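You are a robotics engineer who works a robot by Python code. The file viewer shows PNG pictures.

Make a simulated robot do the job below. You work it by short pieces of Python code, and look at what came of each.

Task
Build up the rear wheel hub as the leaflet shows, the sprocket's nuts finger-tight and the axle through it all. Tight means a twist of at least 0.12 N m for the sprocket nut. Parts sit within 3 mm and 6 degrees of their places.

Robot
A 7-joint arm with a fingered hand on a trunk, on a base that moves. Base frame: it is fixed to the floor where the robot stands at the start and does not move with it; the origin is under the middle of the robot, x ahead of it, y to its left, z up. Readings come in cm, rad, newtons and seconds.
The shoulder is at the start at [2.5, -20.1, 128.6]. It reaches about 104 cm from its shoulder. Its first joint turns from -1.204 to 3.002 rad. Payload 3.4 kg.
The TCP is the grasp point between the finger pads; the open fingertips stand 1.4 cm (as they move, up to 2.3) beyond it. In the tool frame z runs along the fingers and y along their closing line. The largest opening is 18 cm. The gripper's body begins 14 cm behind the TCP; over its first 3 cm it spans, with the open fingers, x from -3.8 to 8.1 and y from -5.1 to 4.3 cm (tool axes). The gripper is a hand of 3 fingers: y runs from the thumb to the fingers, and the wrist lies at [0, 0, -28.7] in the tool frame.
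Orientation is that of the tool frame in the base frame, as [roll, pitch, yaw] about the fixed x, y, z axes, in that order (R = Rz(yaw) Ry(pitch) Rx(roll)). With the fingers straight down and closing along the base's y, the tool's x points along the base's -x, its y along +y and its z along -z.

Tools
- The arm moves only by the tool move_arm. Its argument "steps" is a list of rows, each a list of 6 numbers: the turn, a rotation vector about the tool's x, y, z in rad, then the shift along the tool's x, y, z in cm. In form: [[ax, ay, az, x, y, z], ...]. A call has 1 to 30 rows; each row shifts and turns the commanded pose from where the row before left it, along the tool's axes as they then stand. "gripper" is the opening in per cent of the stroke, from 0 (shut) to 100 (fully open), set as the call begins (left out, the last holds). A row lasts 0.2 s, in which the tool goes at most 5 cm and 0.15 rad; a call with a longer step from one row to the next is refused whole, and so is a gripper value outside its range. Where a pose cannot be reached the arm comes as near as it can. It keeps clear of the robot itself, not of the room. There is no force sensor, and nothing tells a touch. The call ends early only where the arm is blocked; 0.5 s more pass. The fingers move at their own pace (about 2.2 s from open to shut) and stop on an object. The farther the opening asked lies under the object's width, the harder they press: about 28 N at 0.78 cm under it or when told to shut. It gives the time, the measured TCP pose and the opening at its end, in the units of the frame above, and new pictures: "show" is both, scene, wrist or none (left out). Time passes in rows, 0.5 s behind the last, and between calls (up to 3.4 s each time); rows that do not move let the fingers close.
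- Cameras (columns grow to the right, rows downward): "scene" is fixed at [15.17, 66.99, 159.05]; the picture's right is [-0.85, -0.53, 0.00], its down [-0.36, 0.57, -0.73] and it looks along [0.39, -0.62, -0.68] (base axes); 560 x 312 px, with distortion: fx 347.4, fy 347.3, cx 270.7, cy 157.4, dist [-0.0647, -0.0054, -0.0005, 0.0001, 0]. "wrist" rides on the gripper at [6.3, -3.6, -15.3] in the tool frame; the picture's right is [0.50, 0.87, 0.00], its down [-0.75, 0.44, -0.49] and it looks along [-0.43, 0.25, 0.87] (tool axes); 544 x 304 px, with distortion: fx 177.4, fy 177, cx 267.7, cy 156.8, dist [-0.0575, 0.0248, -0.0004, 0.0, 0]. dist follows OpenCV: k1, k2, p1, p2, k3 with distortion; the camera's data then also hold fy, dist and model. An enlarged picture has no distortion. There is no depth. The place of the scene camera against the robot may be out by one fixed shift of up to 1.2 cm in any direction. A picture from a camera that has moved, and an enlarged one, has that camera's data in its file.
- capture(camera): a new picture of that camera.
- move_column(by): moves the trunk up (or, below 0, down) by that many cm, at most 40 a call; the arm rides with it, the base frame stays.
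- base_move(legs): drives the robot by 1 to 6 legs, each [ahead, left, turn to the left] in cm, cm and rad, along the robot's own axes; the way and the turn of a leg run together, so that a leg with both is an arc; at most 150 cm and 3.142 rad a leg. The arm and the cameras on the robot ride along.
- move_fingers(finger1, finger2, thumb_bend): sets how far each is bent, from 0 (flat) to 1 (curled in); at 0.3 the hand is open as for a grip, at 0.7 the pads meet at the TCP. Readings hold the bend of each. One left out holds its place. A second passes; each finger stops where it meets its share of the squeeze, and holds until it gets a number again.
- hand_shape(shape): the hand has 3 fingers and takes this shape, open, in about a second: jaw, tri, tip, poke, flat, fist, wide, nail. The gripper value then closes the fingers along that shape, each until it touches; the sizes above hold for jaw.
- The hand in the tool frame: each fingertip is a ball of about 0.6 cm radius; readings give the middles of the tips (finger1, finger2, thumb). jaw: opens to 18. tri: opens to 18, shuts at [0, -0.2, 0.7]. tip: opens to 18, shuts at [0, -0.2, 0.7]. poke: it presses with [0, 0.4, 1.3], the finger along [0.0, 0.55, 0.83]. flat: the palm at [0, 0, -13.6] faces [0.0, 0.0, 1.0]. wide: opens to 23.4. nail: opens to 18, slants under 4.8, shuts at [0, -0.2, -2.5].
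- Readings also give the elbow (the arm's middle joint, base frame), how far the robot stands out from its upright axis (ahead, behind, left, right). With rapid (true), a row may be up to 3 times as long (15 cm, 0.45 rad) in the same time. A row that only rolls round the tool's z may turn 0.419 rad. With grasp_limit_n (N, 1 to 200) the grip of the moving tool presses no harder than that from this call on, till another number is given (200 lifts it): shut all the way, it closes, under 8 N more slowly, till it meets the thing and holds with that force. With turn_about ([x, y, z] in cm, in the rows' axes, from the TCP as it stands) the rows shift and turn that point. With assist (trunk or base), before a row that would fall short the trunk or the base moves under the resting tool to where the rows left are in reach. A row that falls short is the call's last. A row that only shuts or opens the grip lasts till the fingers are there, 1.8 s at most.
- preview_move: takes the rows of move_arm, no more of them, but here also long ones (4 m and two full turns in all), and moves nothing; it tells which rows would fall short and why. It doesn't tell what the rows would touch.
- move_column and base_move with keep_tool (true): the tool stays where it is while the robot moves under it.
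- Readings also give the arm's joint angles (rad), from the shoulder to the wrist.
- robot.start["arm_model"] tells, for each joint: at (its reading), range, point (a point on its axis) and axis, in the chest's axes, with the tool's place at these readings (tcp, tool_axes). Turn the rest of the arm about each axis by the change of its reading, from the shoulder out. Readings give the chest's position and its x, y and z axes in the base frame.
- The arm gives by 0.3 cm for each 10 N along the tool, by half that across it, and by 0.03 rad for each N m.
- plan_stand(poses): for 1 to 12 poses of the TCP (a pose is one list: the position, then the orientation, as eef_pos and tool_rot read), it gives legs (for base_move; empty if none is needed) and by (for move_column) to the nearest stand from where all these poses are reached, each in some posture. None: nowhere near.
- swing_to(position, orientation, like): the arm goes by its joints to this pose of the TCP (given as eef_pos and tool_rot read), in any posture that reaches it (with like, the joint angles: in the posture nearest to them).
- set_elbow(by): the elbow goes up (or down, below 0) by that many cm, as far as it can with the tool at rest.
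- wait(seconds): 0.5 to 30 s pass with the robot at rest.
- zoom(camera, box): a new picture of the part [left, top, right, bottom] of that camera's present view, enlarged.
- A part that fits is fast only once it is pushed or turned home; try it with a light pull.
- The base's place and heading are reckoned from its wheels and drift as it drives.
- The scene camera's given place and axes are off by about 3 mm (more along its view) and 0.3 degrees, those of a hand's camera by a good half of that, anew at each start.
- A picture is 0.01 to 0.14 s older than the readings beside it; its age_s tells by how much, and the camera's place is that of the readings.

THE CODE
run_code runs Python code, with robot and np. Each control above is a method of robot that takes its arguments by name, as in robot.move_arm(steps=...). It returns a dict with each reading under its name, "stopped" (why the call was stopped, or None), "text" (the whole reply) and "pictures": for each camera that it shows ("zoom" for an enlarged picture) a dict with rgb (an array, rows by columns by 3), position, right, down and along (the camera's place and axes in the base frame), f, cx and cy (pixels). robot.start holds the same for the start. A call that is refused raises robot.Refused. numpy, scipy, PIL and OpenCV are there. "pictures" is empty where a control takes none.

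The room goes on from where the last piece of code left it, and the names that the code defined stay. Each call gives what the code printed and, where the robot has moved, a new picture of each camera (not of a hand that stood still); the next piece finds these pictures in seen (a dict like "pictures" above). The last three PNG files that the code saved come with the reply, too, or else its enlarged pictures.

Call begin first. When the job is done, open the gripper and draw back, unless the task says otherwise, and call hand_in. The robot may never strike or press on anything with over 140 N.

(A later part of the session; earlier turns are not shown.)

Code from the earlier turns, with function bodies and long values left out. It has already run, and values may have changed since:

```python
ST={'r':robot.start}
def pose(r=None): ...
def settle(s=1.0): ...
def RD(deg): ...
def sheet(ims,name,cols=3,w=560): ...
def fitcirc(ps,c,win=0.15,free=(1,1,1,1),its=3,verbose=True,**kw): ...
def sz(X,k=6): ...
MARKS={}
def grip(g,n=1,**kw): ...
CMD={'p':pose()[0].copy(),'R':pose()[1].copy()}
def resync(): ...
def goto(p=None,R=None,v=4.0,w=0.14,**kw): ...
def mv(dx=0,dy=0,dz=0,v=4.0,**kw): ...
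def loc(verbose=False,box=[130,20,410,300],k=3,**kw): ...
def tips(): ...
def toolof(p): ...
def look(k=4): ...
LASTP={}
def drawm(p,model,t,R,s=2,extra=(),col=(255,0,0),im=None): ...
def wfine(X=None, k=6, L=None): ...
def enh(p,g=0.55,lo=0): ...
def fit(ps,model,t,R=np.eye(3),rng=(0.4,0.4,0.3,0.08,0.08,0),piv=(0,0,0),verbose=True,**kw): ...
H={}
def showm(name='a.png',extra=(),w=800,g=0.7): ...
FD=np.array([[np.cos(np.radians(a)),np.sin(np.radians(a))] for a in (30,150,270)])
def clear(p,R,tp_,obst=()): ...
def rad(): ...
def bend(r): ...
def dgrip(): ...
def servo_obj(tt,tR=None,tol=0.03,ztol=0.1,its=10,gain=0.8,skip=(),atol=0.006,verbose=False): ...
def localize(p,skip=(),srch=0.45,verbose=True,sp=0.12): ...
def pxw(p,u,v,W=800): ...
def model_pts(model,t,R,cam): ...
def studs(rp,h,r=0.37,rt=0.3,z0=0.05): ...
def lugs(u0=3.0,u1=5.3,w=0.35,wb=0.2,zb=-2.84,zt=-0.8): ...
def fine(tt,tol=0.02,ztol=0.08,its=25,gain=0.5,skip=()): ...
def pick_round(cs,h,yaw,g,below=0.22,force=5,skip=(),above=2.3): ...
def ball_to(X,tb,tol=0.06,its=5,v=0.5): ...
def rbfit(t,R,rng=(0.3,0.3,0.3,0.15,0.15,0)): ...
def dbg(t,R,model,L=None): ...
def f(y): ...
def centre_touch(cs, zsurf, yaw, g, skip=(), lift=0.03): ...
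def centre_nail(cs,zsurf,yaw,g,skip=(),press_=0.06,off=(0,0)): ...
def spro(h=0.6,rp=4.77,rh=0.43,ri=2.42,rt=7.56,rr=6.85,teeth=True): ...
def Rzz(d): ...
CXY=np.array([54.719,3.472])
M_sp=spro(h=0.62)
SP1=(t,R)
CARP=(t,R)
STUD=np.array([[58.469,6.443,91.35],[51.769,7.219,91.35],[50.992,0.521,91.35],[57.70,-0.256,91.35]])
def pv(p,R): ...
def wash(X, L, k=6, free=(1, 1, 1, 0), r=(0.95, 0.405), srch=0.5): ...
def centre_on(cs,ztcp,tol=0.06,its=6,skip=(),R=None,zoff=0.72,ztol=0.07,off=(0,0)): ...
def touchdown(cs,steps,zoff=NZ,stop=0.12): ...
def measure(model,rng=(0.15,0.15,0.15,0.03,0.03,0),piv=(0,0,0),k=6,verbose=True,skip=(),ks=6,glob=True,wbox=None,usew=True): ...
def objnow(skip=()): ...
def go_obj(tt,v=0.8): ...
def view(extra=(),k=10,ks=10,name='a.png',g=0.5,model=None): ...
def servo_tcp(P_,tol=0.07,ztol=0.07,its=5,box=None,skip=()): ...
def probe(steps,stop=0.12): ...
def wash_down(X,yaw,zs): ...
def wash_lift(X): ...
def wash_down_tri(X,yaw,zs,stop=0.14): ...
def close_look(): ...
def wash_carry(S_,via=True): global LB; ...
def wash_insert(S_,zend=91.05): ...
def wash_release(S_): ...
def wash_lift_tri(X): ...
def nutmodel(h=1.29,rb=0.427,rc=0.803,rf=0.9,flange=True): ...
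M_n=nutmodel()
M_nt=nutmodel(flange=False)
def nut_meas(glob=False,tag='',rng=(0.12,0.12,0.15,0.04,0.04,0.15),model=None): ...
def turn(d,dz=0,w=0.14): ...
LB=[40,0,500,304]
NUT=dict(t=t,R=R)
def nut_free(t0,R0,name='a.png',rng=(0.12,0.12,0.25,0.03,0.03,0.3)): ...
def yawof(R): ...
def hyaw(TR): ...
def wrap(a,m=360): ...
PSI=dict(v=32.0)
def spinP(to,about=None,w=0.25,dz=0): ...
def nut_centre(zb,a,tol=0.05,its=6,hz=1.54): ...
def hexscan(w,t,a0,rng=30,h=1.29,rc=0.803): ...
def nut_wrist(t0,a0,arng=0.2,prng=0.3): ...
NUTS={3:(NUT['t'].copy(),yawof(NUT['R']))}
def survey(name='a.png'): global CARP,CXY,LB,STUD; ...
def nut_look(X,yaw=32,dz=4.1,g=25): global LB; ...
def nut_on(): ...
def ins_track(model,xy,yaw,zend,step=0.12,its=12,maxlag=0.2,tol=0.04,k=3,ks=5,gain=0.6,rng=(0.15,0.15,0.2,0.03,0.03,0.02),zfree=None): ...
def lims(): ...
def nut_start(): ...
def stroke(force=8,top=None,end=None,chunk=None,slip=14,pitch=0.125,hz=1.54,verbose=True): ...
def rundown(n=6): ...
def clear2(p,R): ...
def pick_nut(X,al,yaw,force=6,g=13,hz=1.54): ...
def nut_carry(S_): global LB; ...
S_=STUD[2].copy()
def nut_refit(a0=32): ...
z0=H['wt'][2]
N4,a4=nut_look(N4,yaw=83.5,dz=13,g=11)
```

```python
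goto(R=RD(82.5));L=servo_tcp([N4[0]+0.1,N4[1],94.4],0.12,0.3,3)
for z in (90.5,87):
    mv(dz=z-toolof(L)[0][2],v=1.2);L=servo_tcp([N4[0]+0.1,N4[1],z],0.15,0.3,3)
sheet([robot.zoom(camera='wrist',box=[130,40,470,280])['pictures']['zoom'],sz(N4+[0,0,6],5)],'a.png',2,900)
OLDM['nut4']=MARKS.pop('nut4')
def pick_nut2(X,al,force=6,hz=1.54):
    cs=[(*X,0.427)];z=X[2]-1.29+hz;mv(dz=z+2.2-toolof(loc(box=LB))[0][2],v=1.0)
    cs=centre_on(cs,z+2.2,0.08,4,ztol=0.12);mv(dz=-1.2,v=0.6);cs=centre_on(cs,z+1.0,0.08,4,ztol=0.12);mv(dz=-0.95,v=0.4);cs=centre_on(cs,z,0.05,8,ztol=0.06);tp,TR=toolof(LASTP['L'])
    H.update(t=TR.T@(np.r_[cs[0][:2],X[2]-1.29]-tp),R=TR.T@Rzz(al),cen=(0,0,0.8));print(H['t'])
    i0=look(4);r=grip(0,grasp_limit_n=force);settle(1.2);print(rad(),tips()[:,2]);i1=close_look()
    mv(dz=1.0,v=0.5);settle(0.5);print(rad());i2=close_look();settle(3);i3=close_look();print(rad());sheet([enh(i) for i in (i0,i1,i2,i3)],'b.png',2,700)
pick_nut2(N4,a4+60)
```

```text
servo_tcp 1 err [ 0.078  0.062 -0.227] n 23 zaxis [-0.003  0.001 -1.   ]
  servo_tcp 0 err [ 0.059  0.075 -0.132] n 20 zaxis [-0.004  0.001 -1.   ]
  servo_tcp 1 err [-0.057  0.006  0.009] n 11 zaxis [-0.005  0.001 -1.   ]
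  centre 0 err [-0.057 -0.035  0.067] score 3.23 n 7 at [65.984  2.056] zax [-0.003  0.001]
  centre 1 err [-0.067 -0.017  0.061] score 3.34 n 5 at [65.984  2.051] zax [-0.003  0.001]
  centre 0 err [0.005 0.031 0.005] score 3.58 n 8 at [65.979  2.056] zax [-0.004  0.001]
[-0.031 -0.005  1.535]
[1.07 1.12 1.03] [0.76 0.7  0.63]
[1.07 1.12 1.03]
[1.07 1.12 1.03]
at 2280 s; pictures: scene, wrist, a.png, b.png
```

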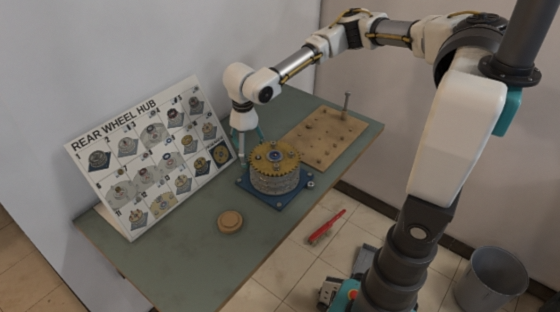

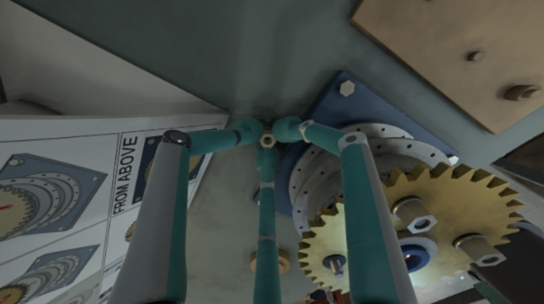

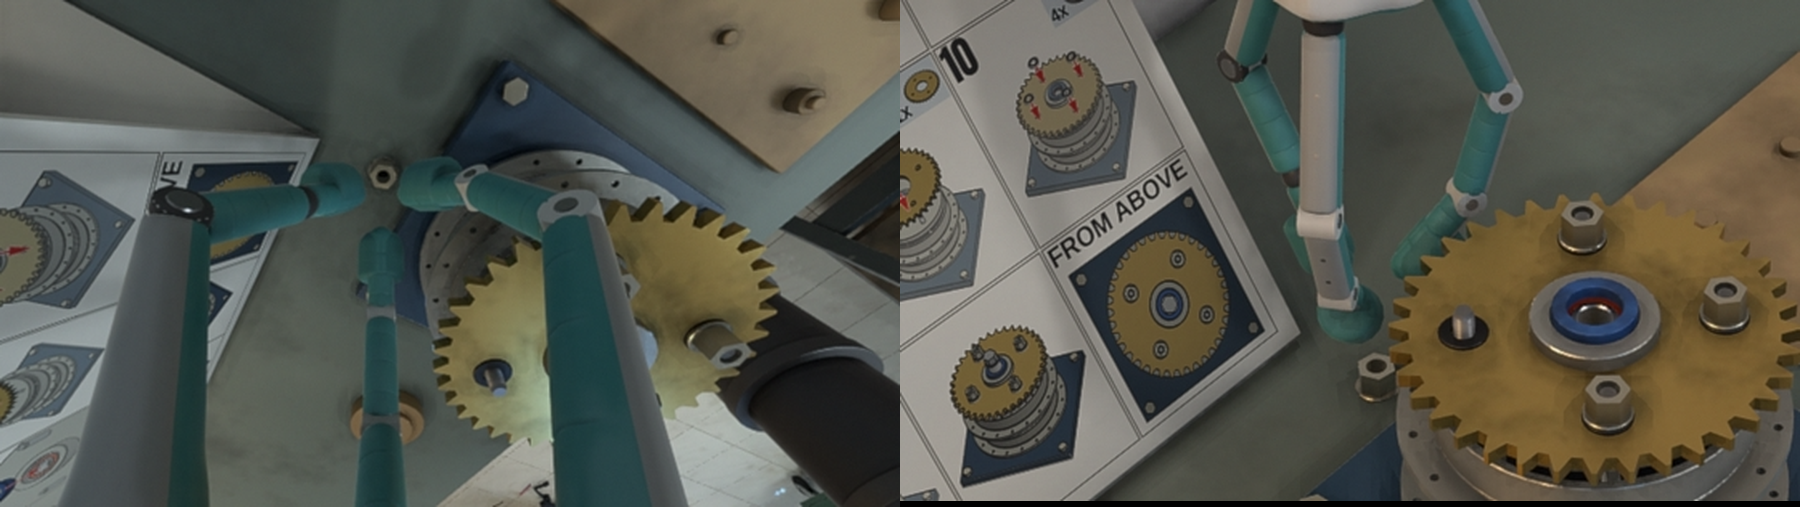

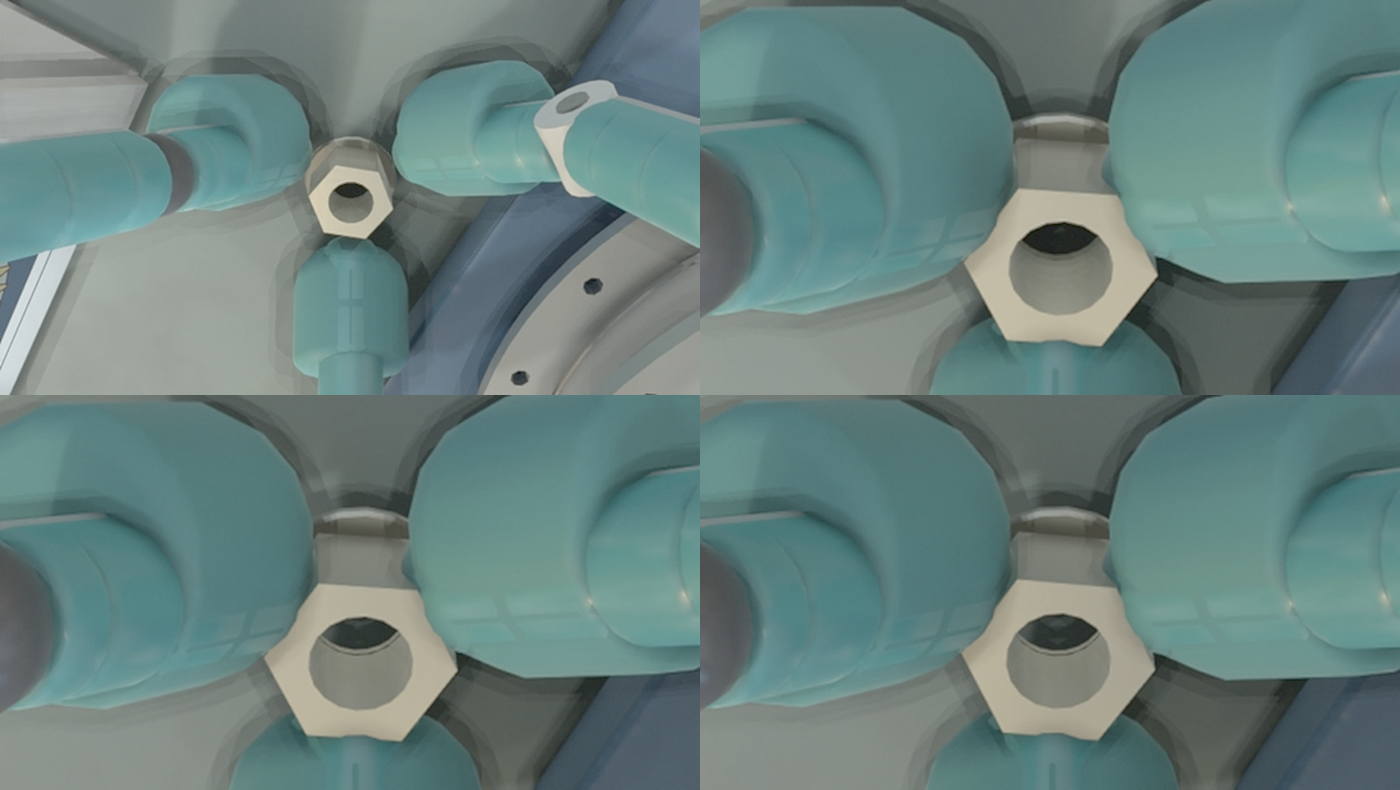

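```python
S_=STUD[0].copy();nut_carry(S_);t,R=nut_refit(29);showm(w=900,extra=[(*S_,0.295)])
```

```text
[1.07 1.12 1.03]
[1.07 1.14 1.03]
track t [58.623  6.293 93.854] axis [ 0.002 -0.018  1.   ] tilt 1.0 yaw 28.3 [(72, 71), (74, 67)]
[0.004 0.052 1.494] [ 0.012 -0.014 -1.   ] 34
circle [58.618  6.266 95.153  0.427] n 139 inl 134 med 0.008
track t [58.622  6.274 93.857] axis [ 0.001 -0.005  1.   ] tilt 0.3 yaw 27.0 [(72, 71), (74, 66)]
[0.015 0.036 1.492]
at 2288 s; pictures: scene, wrist, a.png
```

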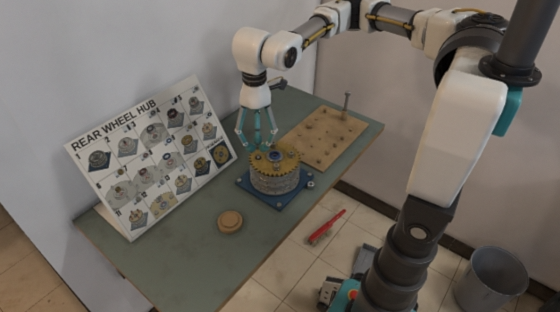

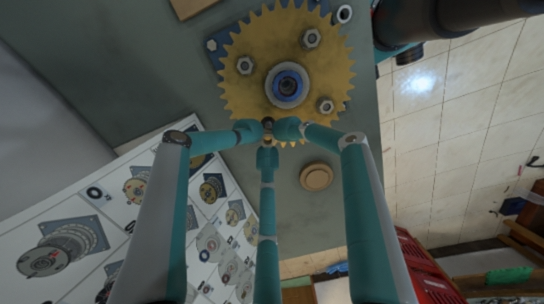

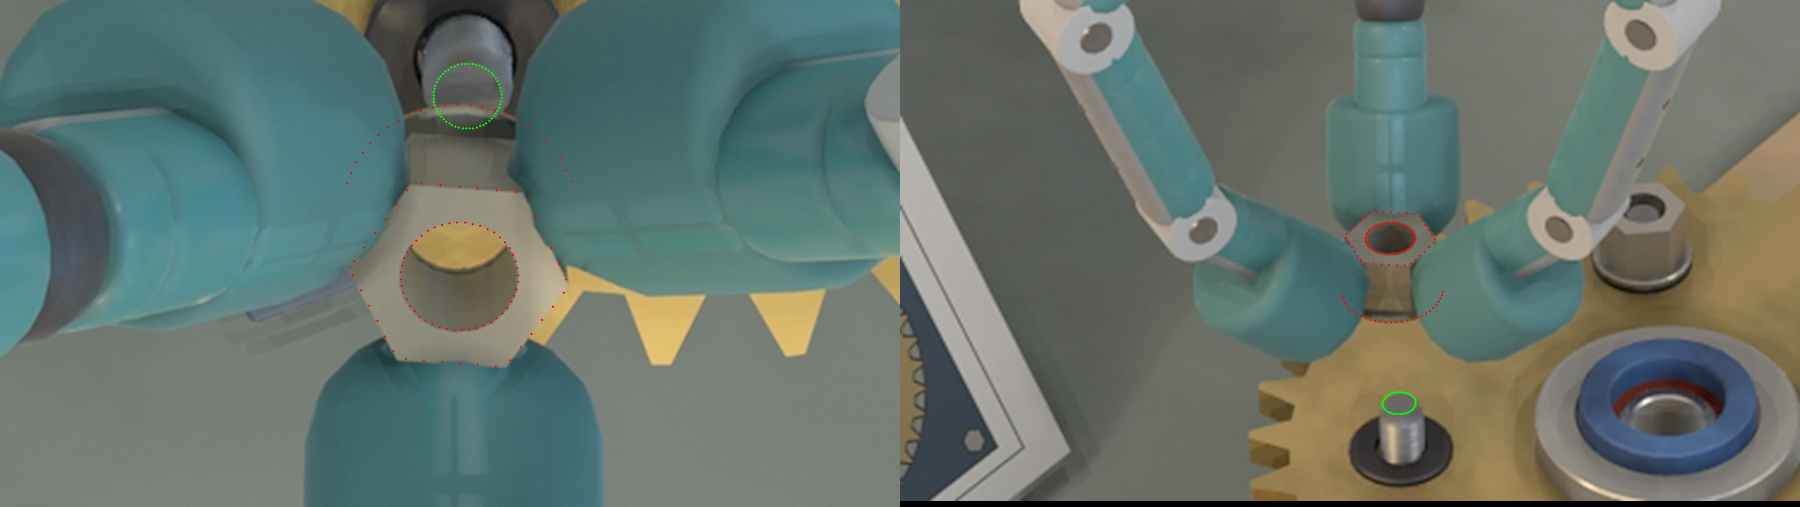

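```python
go_obj([*S_[:2],91.9],v=0.6);settle(0.5);measure(M_n,rng=(0.1,0.1,0.1,0.01,0.01,0.05),k=8,ks=10,glob=False);fine([*S_[:2],91.58],tol=0.04,ztol=0.08,gain=0.6,its=8)
nut_on()
```

```text
track t [58.57   6.257 91.813] axis [ 0.002 -0.003  1.   ] tilt 0.2 yaw 27.9 [(73, 73), (71, 62)]
  fine failed [-0.038 -0.077  0.008]
  it 0 obj [58.561  6.451 91.589] exy [-0.019 -0.145] ax [0.005 0.004] yaw 28.0 lag 0.00 Ht [-0.006  0.103  1.487]
  it 1 obj [58.512  6.361 91.583] exy [ 0.03  -0.055] ax [0.006 0.011] yaw 28.2 lag -0.01 Ht [0.008 0.094 1.471]
  it 2 obj [58.588  6.336 91.569] exy [-0.046 -0.03 ] ax [0.01  0.016] yaw 28.3 lag -0.02 Ht [0.009 0.095 1.487]
  it 3 obj [58.587  6.21  91.447] exy [-0.045  0.096] ax [0.013 0.016] yaw 28.3 lag -0.03 Ht [0.029 0.055 1.483]
  it 4 obj [58.596  6.296 91.436] exy [-0.054  0.01 ] ax [0.016 0.016] yaw 28.2 lag -0.04 Ht [0.022 0.061 1.503]
  it 5 obj [58.481  6.309 91.33 ] exy [ 0.061 -0.003] ax [0.017 0.015] yaw 28.2 lag -0.04 Ht [0.034 0.058 1.481]
  it 6 obj [58.489  6.304 91.332] exy [0.053 0.002] ax [0.019 0.015] yaw 28.4 lag -0.04 Ht [0.034 0.06  1.483]
  it 7 obj [58.538  6.285 91.217] exy [0.004 0.021] ax [0.02  0.014] yaw 28.2 lag -0.04 Ht [0.036 0.061 1.483]
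  it 8 obj [58.575  6.273 91.115] exy [-0.034  0.033] ax [0.02  0.015] yaw 28.1 lag -0.03 Ht [0.038 0.058 1.474]
  it 9 obj [58.571  6.344 91.003] exy [-0.029 -0.038] ax [0.021 0.017] yaw 28.3 lag -0.04 Ht [0.04  0.058 1.487]
  it 10 obj [58.526  6.273 90.889] exy [0.016 0.033] ax [0.021 0.016] yaw 28.2 lag -0.04 Ht [0.039 0.057 1.479]
  it 11 obj [58.508  6.301 90.706] exy [0.034 0.005] ax [0.019 0.012] yaw 28.4 lag -0.11 Ht [0.056 0.043 1.514]
  it 12 obj [58.517  6.305 90.713] exy [0.025 0.001] ax [0.016 0.009] yaw 28.3 lag 0.00 Ht [0.056 0.056 1.494]
  it 13 obj [58.515  6.306 90.706] exy [ 0.027 -0.   ] ax [0.015 0.008] yaw 28.5 lag 0.11 Ht [0.058 0.062 1.5  ]
  it 14 obj [58.521  6.296 90.701] exy [0.021 0.01 ] ax [0.013 0.005] yaw 28.2 lag 0.21 Ht [0.066 0.064 1.428]
[1.18 1.02 1.11] [0.7  0.73 0.61]
at 2312 s; pictures: scene, wrist, a.png
```

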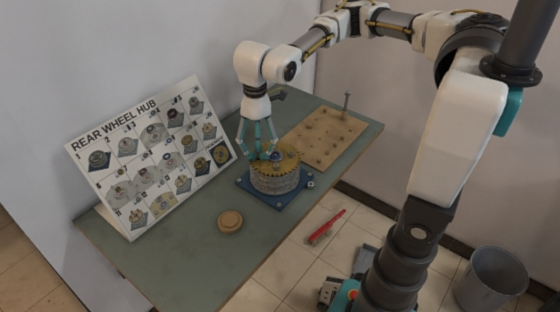

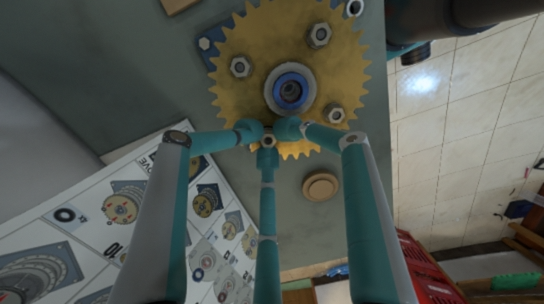

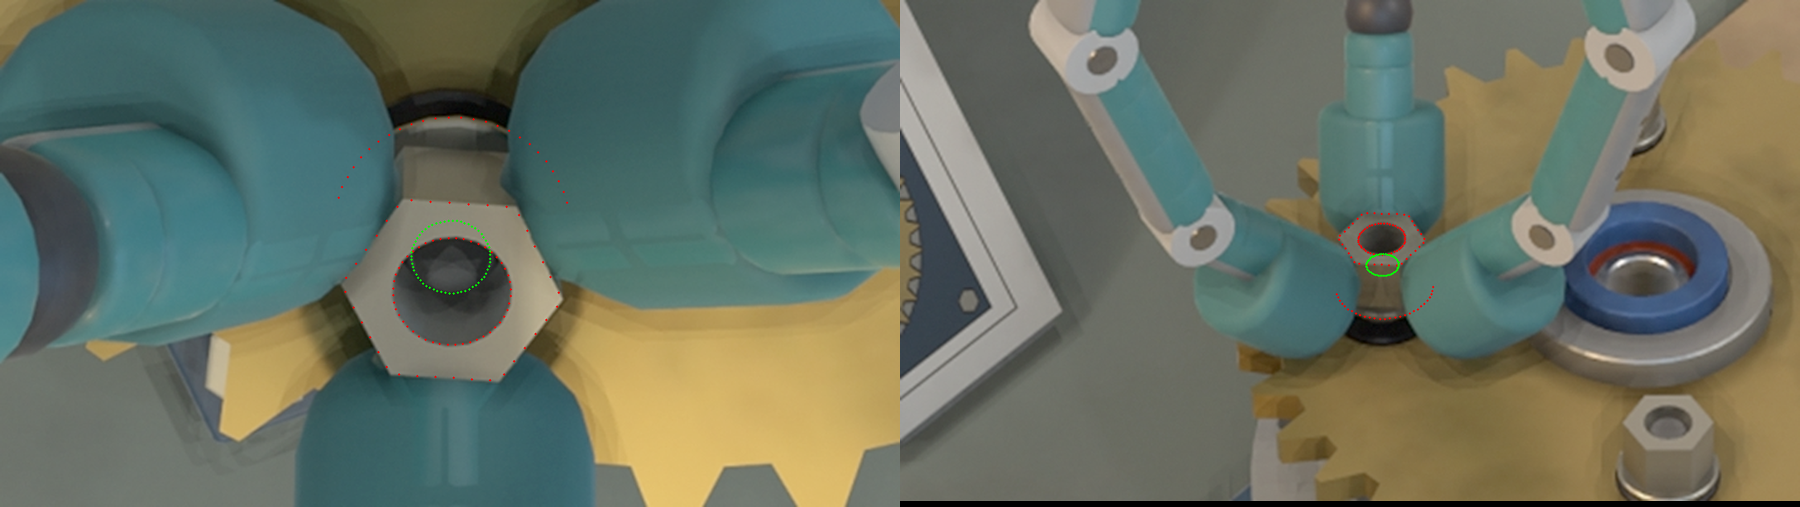

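```python
z0=H['wt'][2];nut_start()
if NUT['t'][2]-z0<-0.04: rundown()
```

```text
lims 164.82574366192534 -167.17425633807466
  a -168.2 [ 0.019 -0.015 -1.469] [1.18 1.16 1.11]
track t [58.523  6.305 90.642] axis [ 0.012 -0.001  1.   ] tilt 0.7 yaw -168.1 [(107, 104), (99, 96)]
  dz -0.05864084856153795 expected -0.0691577278951648
  centre 0 [ 0.048  0.007 -0.044] nut [58.539  6.306 90.642] a -168.1 n 24
  centre 3 [ 0.041  0.023 -0.026] nut [58.543  6.285 90.642] a 131.9 n 7
  grip [1.19 0.99 1.12] psi:nut(slip) 32:34(2.7) -68:-67(1.8) -166:-164(2.8) e [ 0.021  0.072 -1.634]
track t [58.524  6.297 90.535] axis [ 0.002 -0.002  1.   ] tilt 0.2 yaw -164.0 [(108, 102), (103, 91)]
  turned 295, dz -0.107, seated False
  centre 2 [ 0.017 -0.011  0.059] nut [58.536  6.298 90.535] a -164.4 n 24
  centre 1 [ 0.022 -0.022 -0.042] nut [58.526  6.273 90.535] a 135.6 n 5
  grip [1.12 1.13 1.12] psi:nut(slip) 36:38(2.3) -64:-63(1.4) -164:-163(0.7) -167:-165(1.7) e [-0.024  0.073 -1.656]
track t [58.525  6.301 90.432] axis [ 0.004 -0.002  1.   ] tilt 0.2 yaw -164.1 [(107, 100), (101, 77)]
  turned 301, dz -0.103, seated False
  centre 1 [-0.023  0.053  0.001] nut [58.543  6.3   90.432] a -164.3 n 24
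  centre 1 [-0.031 -0.017  0.048] nut [58.527  6.269 90.432] a 135.4 n 5
  grip [1.17 1.18 1.06] psi:nut(slip) 36:36(0.7) -64:-62(2.2) -164:-161(3.8) -166:-164(2.6) e [-0.009 -0.036 -1.58 ]
track t [58.537  6.286 90.32 ] axis [-0.005  0.005  1.   ] tilt 0.4 yaw -163.8 [(109, 109), (103, 94)]
  turned 300, dz -0.112, seated False
  centre 1 [-0.017  0.054  0.015] nut [58.537  6.312 90.32 ] a -163.8 n 24
  centre 0 [-0.013 -0.029 -0.027] nut [58.527  6.276 90.32 ] a 136.2 n 5
  grip [1.27 1.2  1.11] psi:nut(slip) 36:39(3.6) 16:19(3.4) -4:-2(2.2) -24:-21(3.1) -44:-41(3.4) -64:-60(4.0) -84:-81(3.7) -104:-101(3.1) -124:-118(6.0) -144:-141(3.2) -164:-158(5.6) -167:-161(6.5) e [ 0.003  0.026 -1.675]
track t [58.511  6.254 90.228] axis [-0.001  0.007  1.   ] tilt 0.4 yaw -160.4 [(108, 108), (101, 96)]
  turned 296, dz -0.092, seated False
  centre 1 [ 0.06   0.008 -0.039] nut [58.521  6.284 90.228] a -160.3 n 23
  centre 1 [ 0.025 -0.017  0.025] nut [58.512  6.24  90.228] a 139.6 n 4
  grip [1.19 1.11 1.08] psi:nut(slip) 120:130(10.3) 100:111(12.1) 80:97(17.7) e [ 0.022 -0.081 -1.472]
track t [58.484  6.266 90.221] axis [ 0.009 -0.004  1.   ] tilt 0.6 yaw 96.0 [(109, 105), (95, 87)]
  turned 42, dz -0.007, seated True
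at 2446 s; pictures: scene, wrist, b.png, a.png
```

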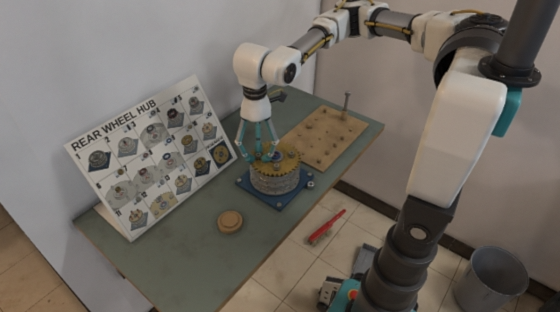

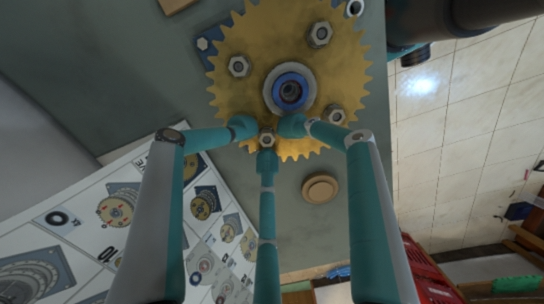

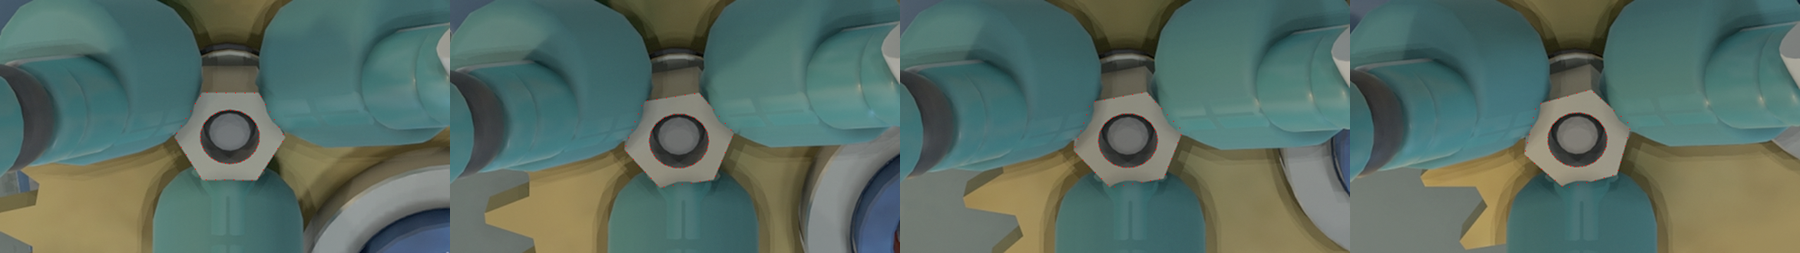

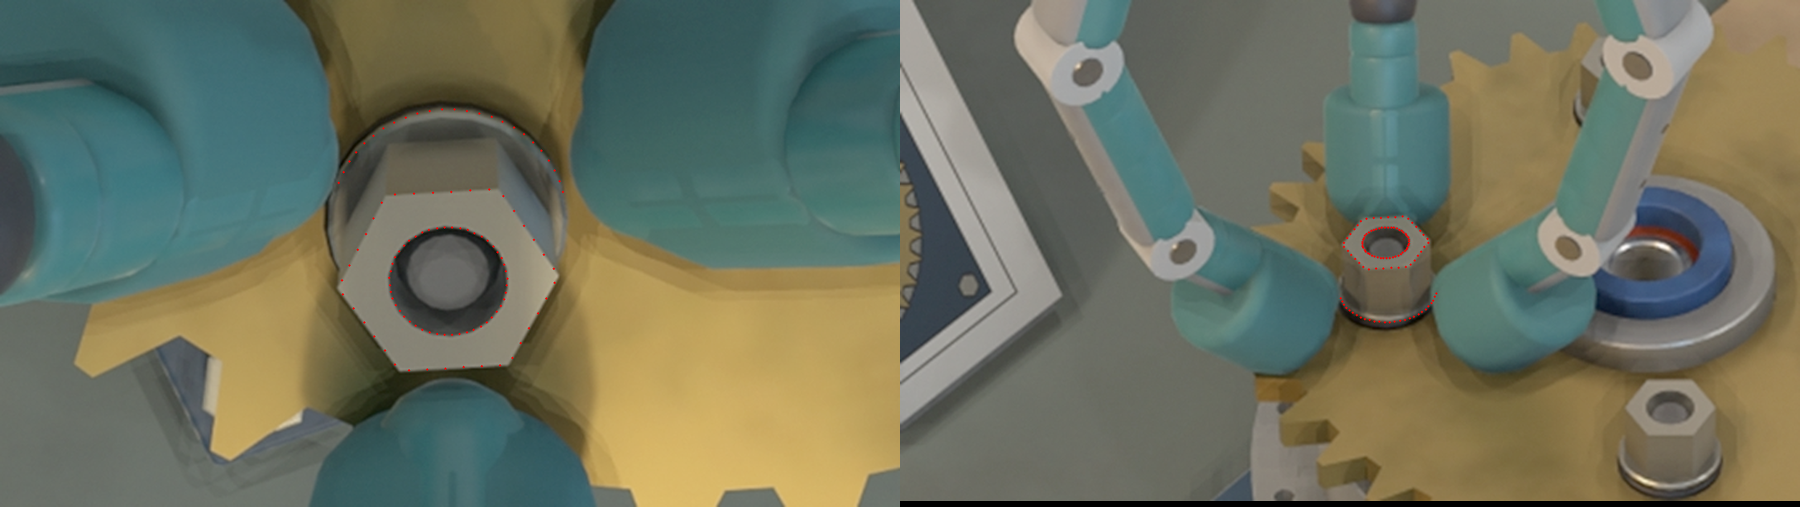

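```python
NUTS[0]=(NUT['t'].copy(),yawof(NUT['R']))
def tighten(force=30,top=70,n=14,step=8,slip=24,hz=1.52):
    zb=NUT['t'][2];a=yawof(NUT['R']);p0=top-(top-a)%60;xy=NUT['t'][:2].copy();S_[:2]=xy
    nut_centre(zb,a,0.08,3,hz);spinP(p0+3);spinP(p0);t,a=nut_centre(zb,p0,tol=0.04,hz=hz,its=8)
    grip(0,grasp_limit_n=8);settle(0.6);grip(0,grasp_limit_n=force);settle(1.0)
    t,a,tp,TR,w,L=nut_wrist(np.r_[xy,zb],a);off=wrap(a-hyaw(TR));ims=[drawm(enh(w,0.7),M_nt,t,Rzz(a))];a00=a
    def tang(): T=tips();return np.round(FD[:,0]*T[:,1]-FD[:,1]*T[:,0],2)
    print('  gripped',rad(),tang(),'a %.1f'%a,'give %.2f'%wrap(hyaw(TR)-PSI['v']),'read %.2f'%wrap(hyaw(pose()[1])-PSI['v']),'nut',t)
    for i in range(n):
        spinP(PSI['v']-step,w=0.05);settle(0.5)
        t,a,tp,TR,w,L=nut_wrist(np.r_[t[:2],zb],a-step/2,arng=0.25);lagd=wrap(a-hyaw(TR)-off)
        print('  psi %.0f a %.1f slip %.1f'%(PSI['v'],a,lagd),'give %.2f'%wrap(hyaw(TR)-PSI['v']),'read %.2f'%wrap(hyaw(pose()[1])-PSI['v']),'xy',t[:2],'e',(t-tp)[:2],rad(),tang(),'n',L['nloc']);ims.append(drawm(enh(w,0.7),M_nt,t,Rzz(a)))
        if lagd>slip: break
    spinP(PSI['v']+min(lagd,15)*0.6,w=0.05)
    grip(12);settle(0.7);spinP(32);settle(0.6)
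    t,R=nut_free(np.r_[t[:2],zb],Rzz(a),name=None,rng=(0.1,0.1,0.08,0.02,0.02,0.1));print('  turned %.1f'%(wrap(a00-yawof(R))),'z %.3f'%t[2])
    sheet(ims[-8:],'b.png',4,450);sheet([drawm(enh(p,0.7),M_n,t,R) for p in (NUT['w'],NUT['s'])],'a.png',2,900);return wrap(a00-yawof(R))
tighten(top=100)
```

```text
centre 0 [ 0.005 -0.08   0.014] nut [58.498  6.263 90.221] a 95.7 n 23
  centre 3 [ 0.02   0.022 -0.018] nut [58.508  6.246 90.221] a 96.0 n 28
  gripped [0.89 1.08 0.82] [ 0.1  -0.08 -0.06] a 95.6 give 0.58 read 0.60 nut [58.47   6.261 90.221]
  psi 88 a 97.7 slip 10.2 give 0.50 read 0.52 xy [58.457  6.246] e [-0.032  0.017] [1.01 0.78 0.7 ] [-0.09 -0.25 -0.04] n 32
  psi 80 a 91.9 slip 12.4 give 0.48 read 0.50 xy [58.482  6.252] e [-0.01   0.026] [0.95 0.79 0.7 ] [-0.05 -0.18 -0.04] n 30
  psi 72 a 88.9 slip 17.1 give 0.85 read 0.77 xy [58.471  6.271] e [-0.031  0.024] [0.99 0.88 0.69] [ 0.   -0.28  0.03] n 21
  psi 64 a 78.5 slip 14.8 give 0.68 read 0.63 xy [58.476  6.276] e [0.002 0.053] [0.98 0.83 0.69] [-0.01 -0.24  0.03] n 15
  psi 56 a 70.6 slip 14.7 give 0.87 read 0.78 xy [58.479  6.268] e [0.014 0.047] [1.04 0.83 0.69] [ 0.07 -0.24  0.03] n 20
  psi 48 a 62.6 slip 14.7 give 0.89 read 0.82 xy [58.51   6.254] e [0.015 0.067] [1.05 0.83 0.69] [ 0.19 -0.24  0.03] n 31
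  psi 40 a 56.6 slip 16.8 give 0.81 read 0.85 xy [58.518  6.252] e [0.028 0.067] [0.92 0.83 0.69] [ 0.14 -0.24  0.03] n 31
  psi 32 a 50.7 slip 18.6 give 1.11 read 1.12 xy [58.514  6.257] e [0.034 0.052] [0.92 0.85 0.69] [ 0.14 -0.36  0.03] n 23
  psi 24 a 45.2 slip 21.4 give 0.85 read 0.81 xy [58.537  6.251] e [0.032 0.03 ] [1.01 0.85 0.69] [ 0.15 -0.29  0.03] n 22
  psi 16 a 39.7 slip 23.8 give 0.91 read 0.90 xy [58.537  6.252] e [0.054 0.021] [1.06 0.92 0.69] [ 0.01 -0.33  0.03] n 25
  psi 8 a 33.4 slip 26.5 give -0.11 read -0.15 xy [58.375  6.594] e [-0.736  1.358] [-3.12 -2.35 -0.86] [ 0.65  1.81 -0.09] n 31
track t [58.26   6.546 90.212] axis [-0.002  0.006  1.   ] tilt 0.4 yaw 39.5 [(42, 42), (55, 44)]
  turned 56.0 z 90.212
at 2480 s; pictures: scene, wrist, b.png, a.png
```

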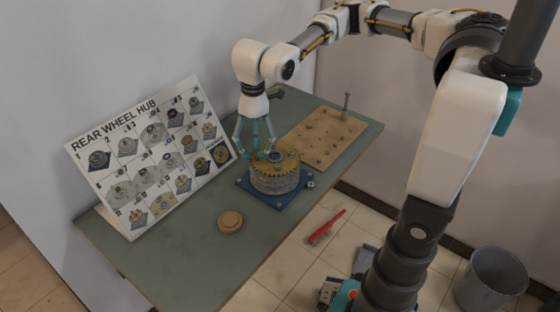

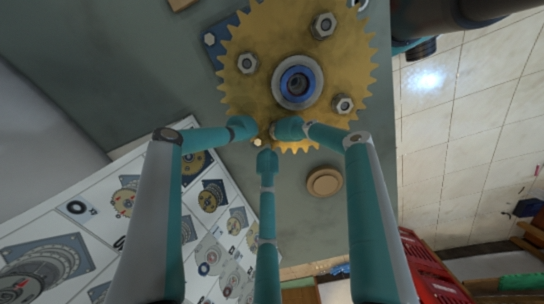

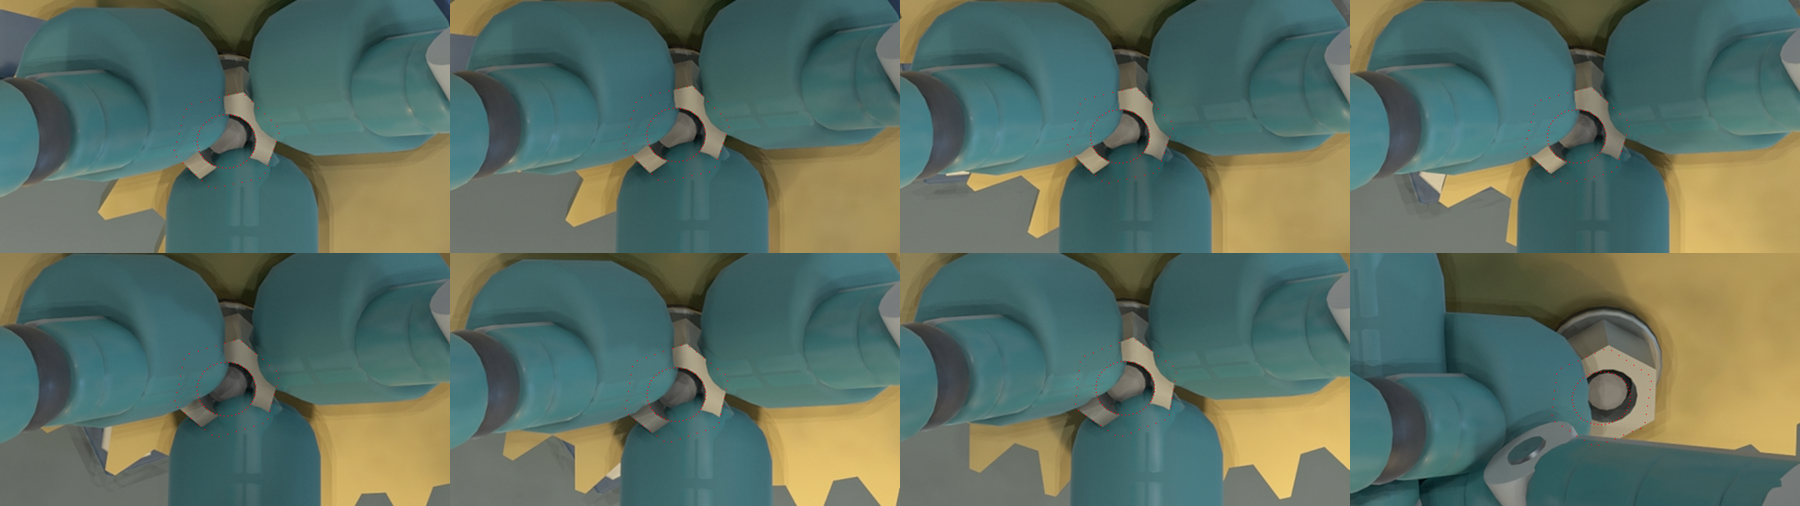

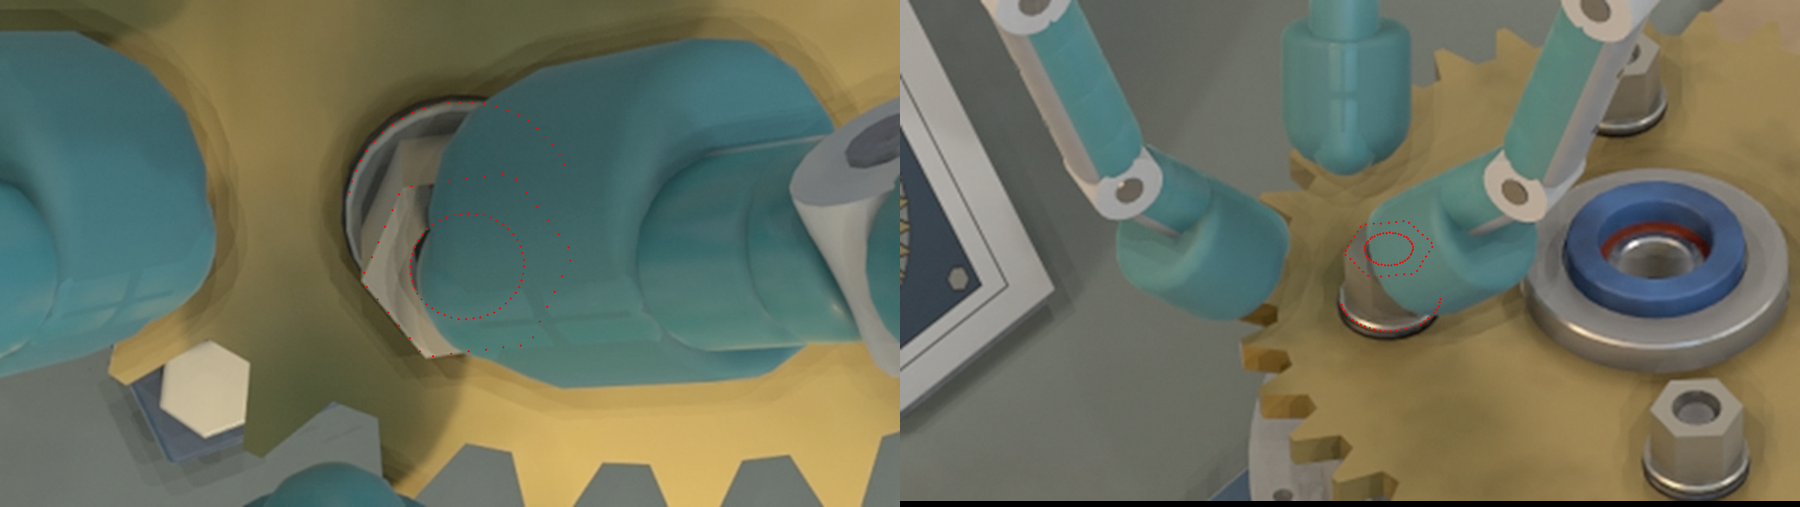

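```python
print(pose()[0],CMD['p'],tips(),ST['r']['text'][:200])
mv(dz=2.5,v=0.5);settle(0.5);print(pose()[0],CMD['p'],tips())
def survey2(name='a.png',rng=(0.3,0.3,0.1,0.02,0.02,0.09)):
    global LB,CARP,CXY,SP1
    mv(dz=95.5-CMD['p'][2],v=1.5);grip(70);goto([54.9,3.8,95.5],RD(32),v=2);PSI['v']=32;settle(1.0);LB=[40,0,500,304]
    L=loc(box=LB);c=np.r_[CXY,90.8];w=wfine(c,3,L=L);s=sz(c,7)
    Mc=[('c',1.18,2.37,'all'),('c',1.61,1.58,'all'),('c',1.61,1.035,'all')]+[('o',(4.774*np.cos(a),4.774*np.sin(a),0),[('c',2.0,0.427,'all',32)]) for k,a in enumerate(np.radians([45,135,225,315]))]
    t,R=fit([w,s],Mc,CARP[0],CARP[1],rng);CARP=(t,R);CXY=t[:2].copy()
    Ms=[f for f in M_sp if f[0]=='l'];t2,R2=fit([w,s],Ms,np.r_[t[:2],89.5],Rzz(yawof(R)-0.7),(0.1,0.1,0.1,0.02,0.02,0.02));SP1=(t2,R2)
    for k,a in enumerate(np.radians([45,135,225,315])):
        X=t+R@[4.774*np.cos(a),4.774*np.sin(a),0.72];w2=wfine(X+[0,0,0.9],8,L=L);s2=sz(X+[0,0,0.9],10)
        c=fitcirc([w2,s2],[*(X+[0,0,1.29]),0.427],0.06,free=(1,1,1,0),verbose=False);tb=c[:3]-[0,0,1.29];aa=hexscan(w2,tb,NUTS[k][1],30)
        print('nut',k,tb,'a %.1f (rel. carrier %.1f) was'%(aa,(aa-yawof(R))%60),NUTS[k]);NUTS[k]=(tb,aa)
    if name: sheet([drawm(enh(p,0.8),Mc+Ms[::4],t,R) for p in (w,s)],name,1,1400)
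    LASTP.update(L=L,w=w,s=s)
NUTS[0]=(NUT['t'].copy(),39.5)
survey2()
```

```text
[59.42  6.56 92.46] [58.55   6.701 89.705] [[ 0.99  0.71  0.61]
 [-1.6   0.9   0.62]
 [ 0.05 -1.67  0.72]] t: 2480.2
eef_pos: [59.42, 6.56, 92.46]
tool_rot: [-3.137, 0.007, -2.588]
width: 2.23
shape: tri
bend: [0.67, 0.65, 0.65]
fingertips: [[0.99, 0.71, 0.61], [-1.6, 0.9, 0.62], [0.05, -1.67, 0.72]]
joint
[58.76  6.34 94.05] [58.55   6.701 92.205] [[ 1.61  0.95  0.75]
 [-1.6   0.9   0.62]
 [ 0.05 -1.67  0.72]]
track t [54.63   3.439 89.484] axis [-0.     0.003  1.   ] tilt 0.2 yaw -4.8 [(306, 270), (308, 285)]
track t [54.635  3.429 89.503] axis [-0.001 -0.     1.   ] tilt 0.0 yaw -5.6 [(234, 202), (267, 249)]
nut 0 [58.268  6.538 90.202] a 39.5 (rel. carrier 44.3) was (array([58.26 ,  6.546, 90.212]), 39.5)
nut 1 [51.536  7.106 90.209] a 95.7 (rel. carrier 40.6) was (array([51.822,  7.185, 90.21 ]), np.float64(92.73325066173213))
nut 2 [50.971  0.378 90.203] a 103.7 (rel. carrier 48.5) was (array([50.936,  0.502, 90.21 ]), np.float64(101.20965178420735))
nut 3 [57.707 -0.189 90.205] a 42.3 (rel. carrier 47.1) was (array([57.648, -0.315, 90.213]), np.float64(39.823691615971285))
at 2487 s; pictures: scene, wrist, a.png
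```

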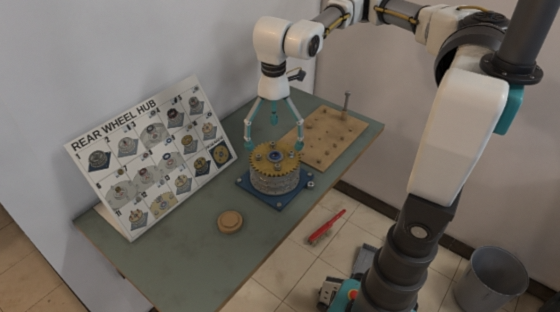

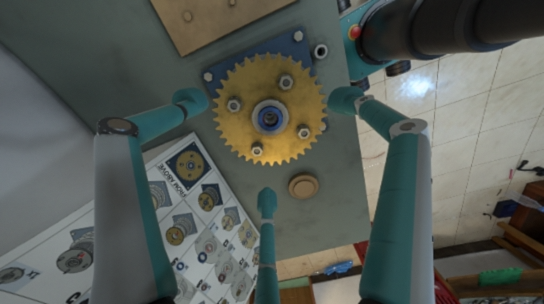

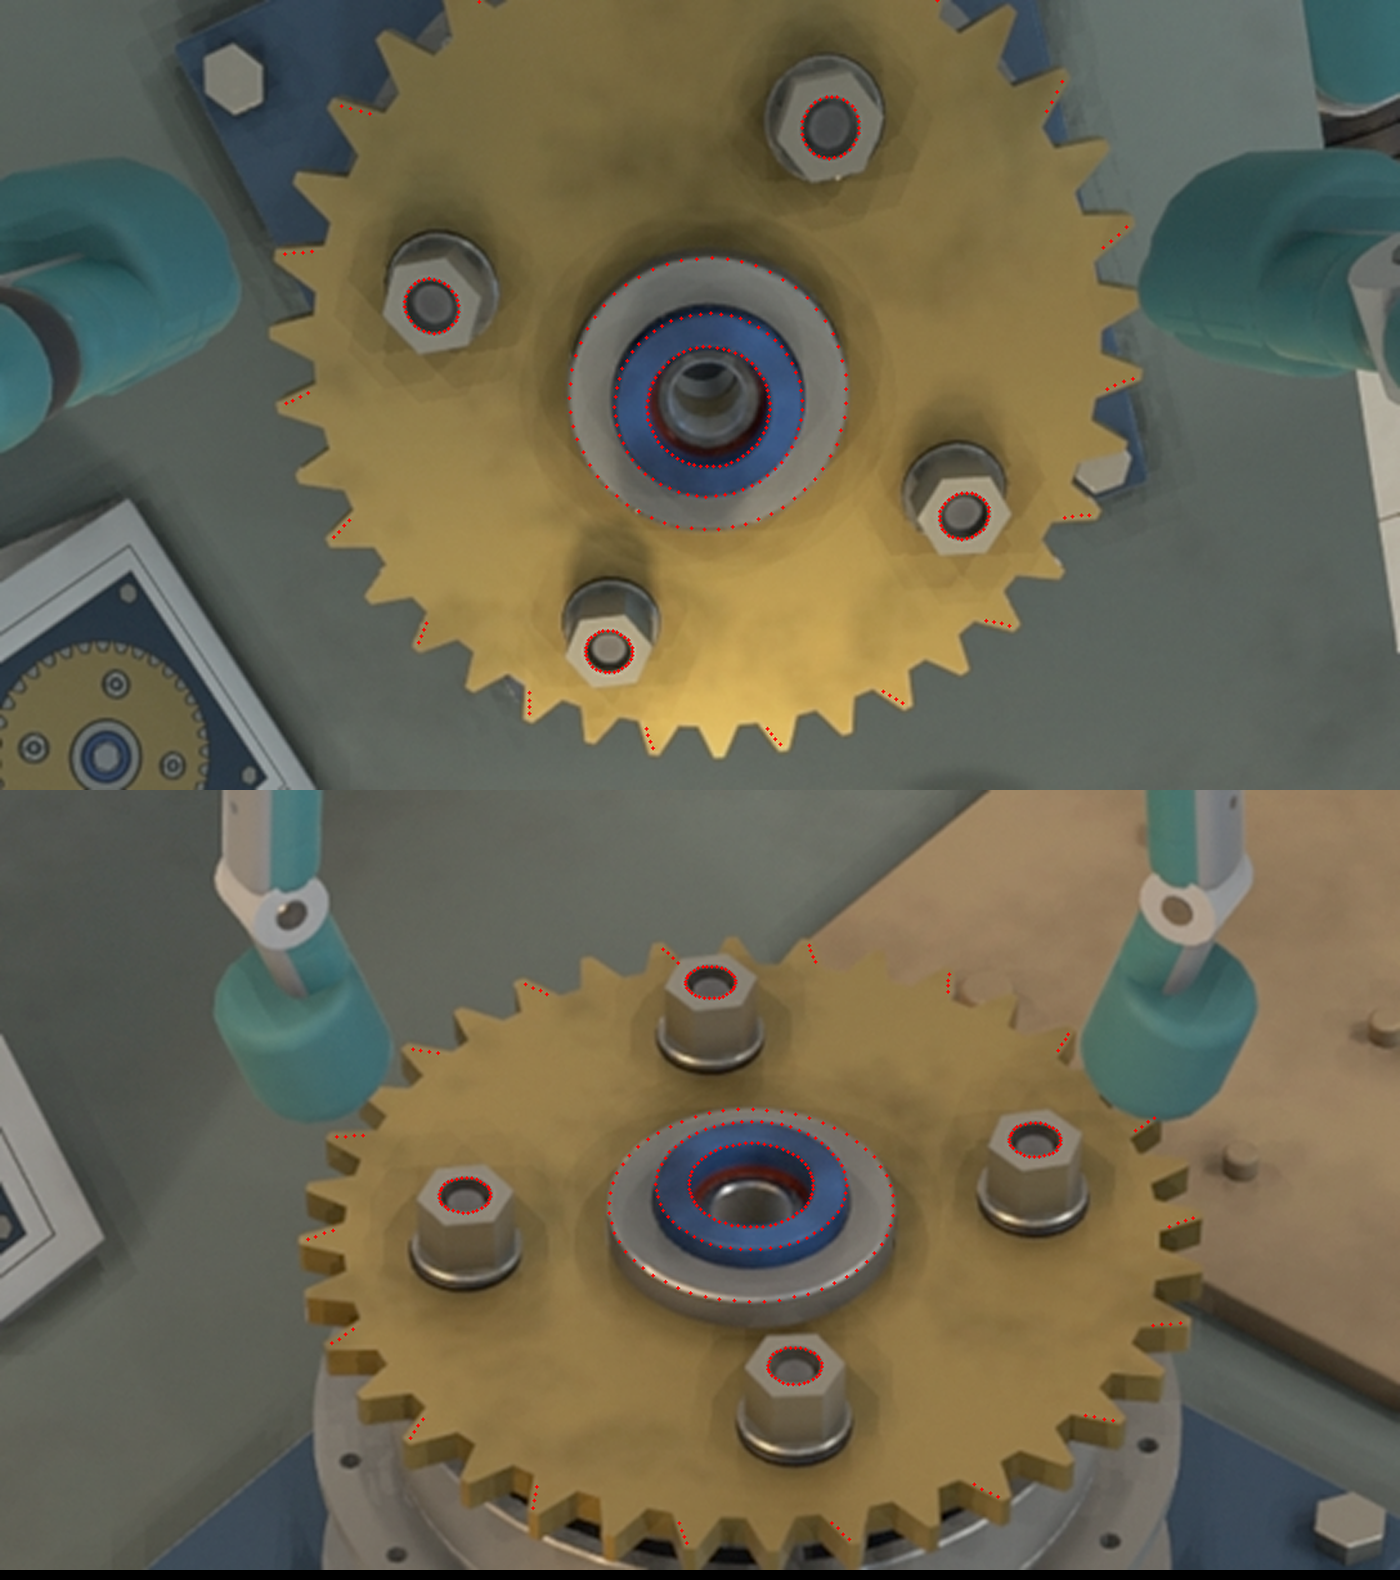

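```python
resync();goto(R=RD(32),w=0.02);PSI['v']=32
def to_nut(k,hz=1.42):
    global S_
    t,a=NUTS[k];S_=np.r_[t[:2],91.35];grip(12);settle(0.8);L=loc(box=LB);tp=toolof(L)[0]
    if tp[2]<93.8: mv(dz=94-tp[2],v=1.5)
    goto(np.r_[CMD['p'][:2]+t[:2]-tp[:2],CMD['p'][2]],v=2);servo_tcp([*t[:2],93.6],0.1,0.15,4);mv(dz=-1.3,v=0.6);settle(0.5)
    t,R=nut_free(t,Rzz(a),name=None,rng=(0.1,0.1,0.05,0.01,0.01,0.05));mv(dz=t[2]+hz-toolof(NUT['L'])[0][2],v=0.4)
def tighten(force=16,top=100,n=14,step=5,slip=19,hz=1.40,goal=60,base=5):
    zb=NUT['t'][2];a=yawof(NUT['R']);p0=top-(top-a)%60;xy=NUT['t'][:2].copy();S_[:2]=xy
    nut_centre(zb,a,0.08,3,hz);spinP(p0+step*(base+1));t,a=nut_centre(zb,p0,tol=0.05,hz=hz,its=8);B=[]
    for i in range(base+1):
        spinP(PSI['v']-step,w=0.05);settle(0.5);B.append(wrap(hyaw(toolof(loc(box=LB))[1])-PSI['v']))
    b0=np.mean(B[1:]);print('  baseline give',np.round(B,2))
    t,a=nut_centre(zb,p0,tol=0.05,hz=hz,its=5)
    grip(0,grasp_limit_n=min(8,force));settle(0.6);grip(0,grasp_limit_n=force);settle(0.6)
    t,a,tp,TR,w,L=nut_wrist(np.r_[xy,zb],a);off=wrap(a-hyaw(TR));ims=[drawm(enh(w,0.7),M_nt,t,Rzz(a))];a00=a;G=[]
    print('  gripped',rad(),tips()[:,2],'a %.1f'%a,'give %.2f'%(wrap(hyaw(TR)-PSI['v'])-b0),'z %.2f'%(tp[2]-zb))
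    for i in range(n):
        spinP(PSI['v']-step,w=0.05);settle(0.5)
        t,a,tp,TR,w,L=nut_wrist(np.r_[t[:2],zb],a-step/2,arng=0.15);lagd=wrap(a-hyaw(TR)-off);G.append(wrap(hyaw(TR)-PSI['v'])-b0)
        print('  psi %.0f a %.1f slip %.1f give %.2f'%(PSI['v'],a,lagd,G[-1]),'e',(t-tp)[:2],'z %.2f'%(tp[2]-zb),rad(),tips()[:,2]);ims.append(drawm(enh(w,0.7),M_nt,t,Rzz(a)))
        if lagd>slip or rad().mean()<0.84 or a00-a>goal: break
    spinP(PSI['v']+min(max(lagd,0),15)*0.6,w=0.05)
    grip(12);settle(0.7);spinP(32);settle(0.6)
    t,R=nut_free(np.r_[t[:2],zb],Rzz(a),name=None,rng=(0.1,0.1,0.05,0.01,0.01,0.06));print('  turned %.1f'%(wrap(a00-yawof(R))),'z %.3f'%t[2],'mean give of last 4: %.2f'%np.mean(G[-4:]))
    sheet(ims[-8:],'b.png',4,450);sheet([drawm(enh(p,0.7),M_n,t,R) for p in (NUT['w'],NUT['s'])],'a.png',2,900);return wrap(a00-yawof(R))
TURNED={0:59.6,1:0,2:0,3:0}
to_nut(2);TURNED[2]+=tighten(top=80)
```

```text
servo_tcp 2 err [ 0.039  0.038 -0.064] n 32 zaxis [ 0.002  0.001 -1.   ]
track t [50.976  0.372 90.211] axis [0.005 0.005 1.   ] tilt 0.4 yaw 104.1 [(107, 106), (104, 66)]
  centre 0 [ 0.075 -0.019  0.018] nut [50.988  0.375 90.211] a 103.5 n 28
  centre 1 [ 0.021  0.008 -0.053] nut [50.98   0.381 90.211] a 44.2 n 29
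  baseline give [-0.02  0.33  0.23  0.25  0.24  0.05]
  centre 4 [-0.01  -0.027 -0.029] nut [51.001  0.385 90.211] a 44.1 n 28
  gripped [1.13 0.95 1.04] [0.62 0.62 0.61] a 44.5 give -0.16 z 1.40
  psi 39 a 44.0 slip 4.4 give -0.11 e [-0.068 -0.022] z 1.40 [1.14 0.99 1.04] [0.62 0.68 0.61]
  psi 34 a 41.9 slip 7.2 give -0.03 e [-0.092 -0.031] z 1.44 [0.82 0.79 0.79] [0.52 0.51 0.52]
track t [50.967  0.385 90.213] axis [0.004 0.009 1.   ] tilt 0.5 yaw 43.9 [(105, 104), (98, 84)]
  turned 0.6 z 90.213 mean give of last 4: -0.07
at 2523 s; pictures: scene, wrist, b.png, a.png
```

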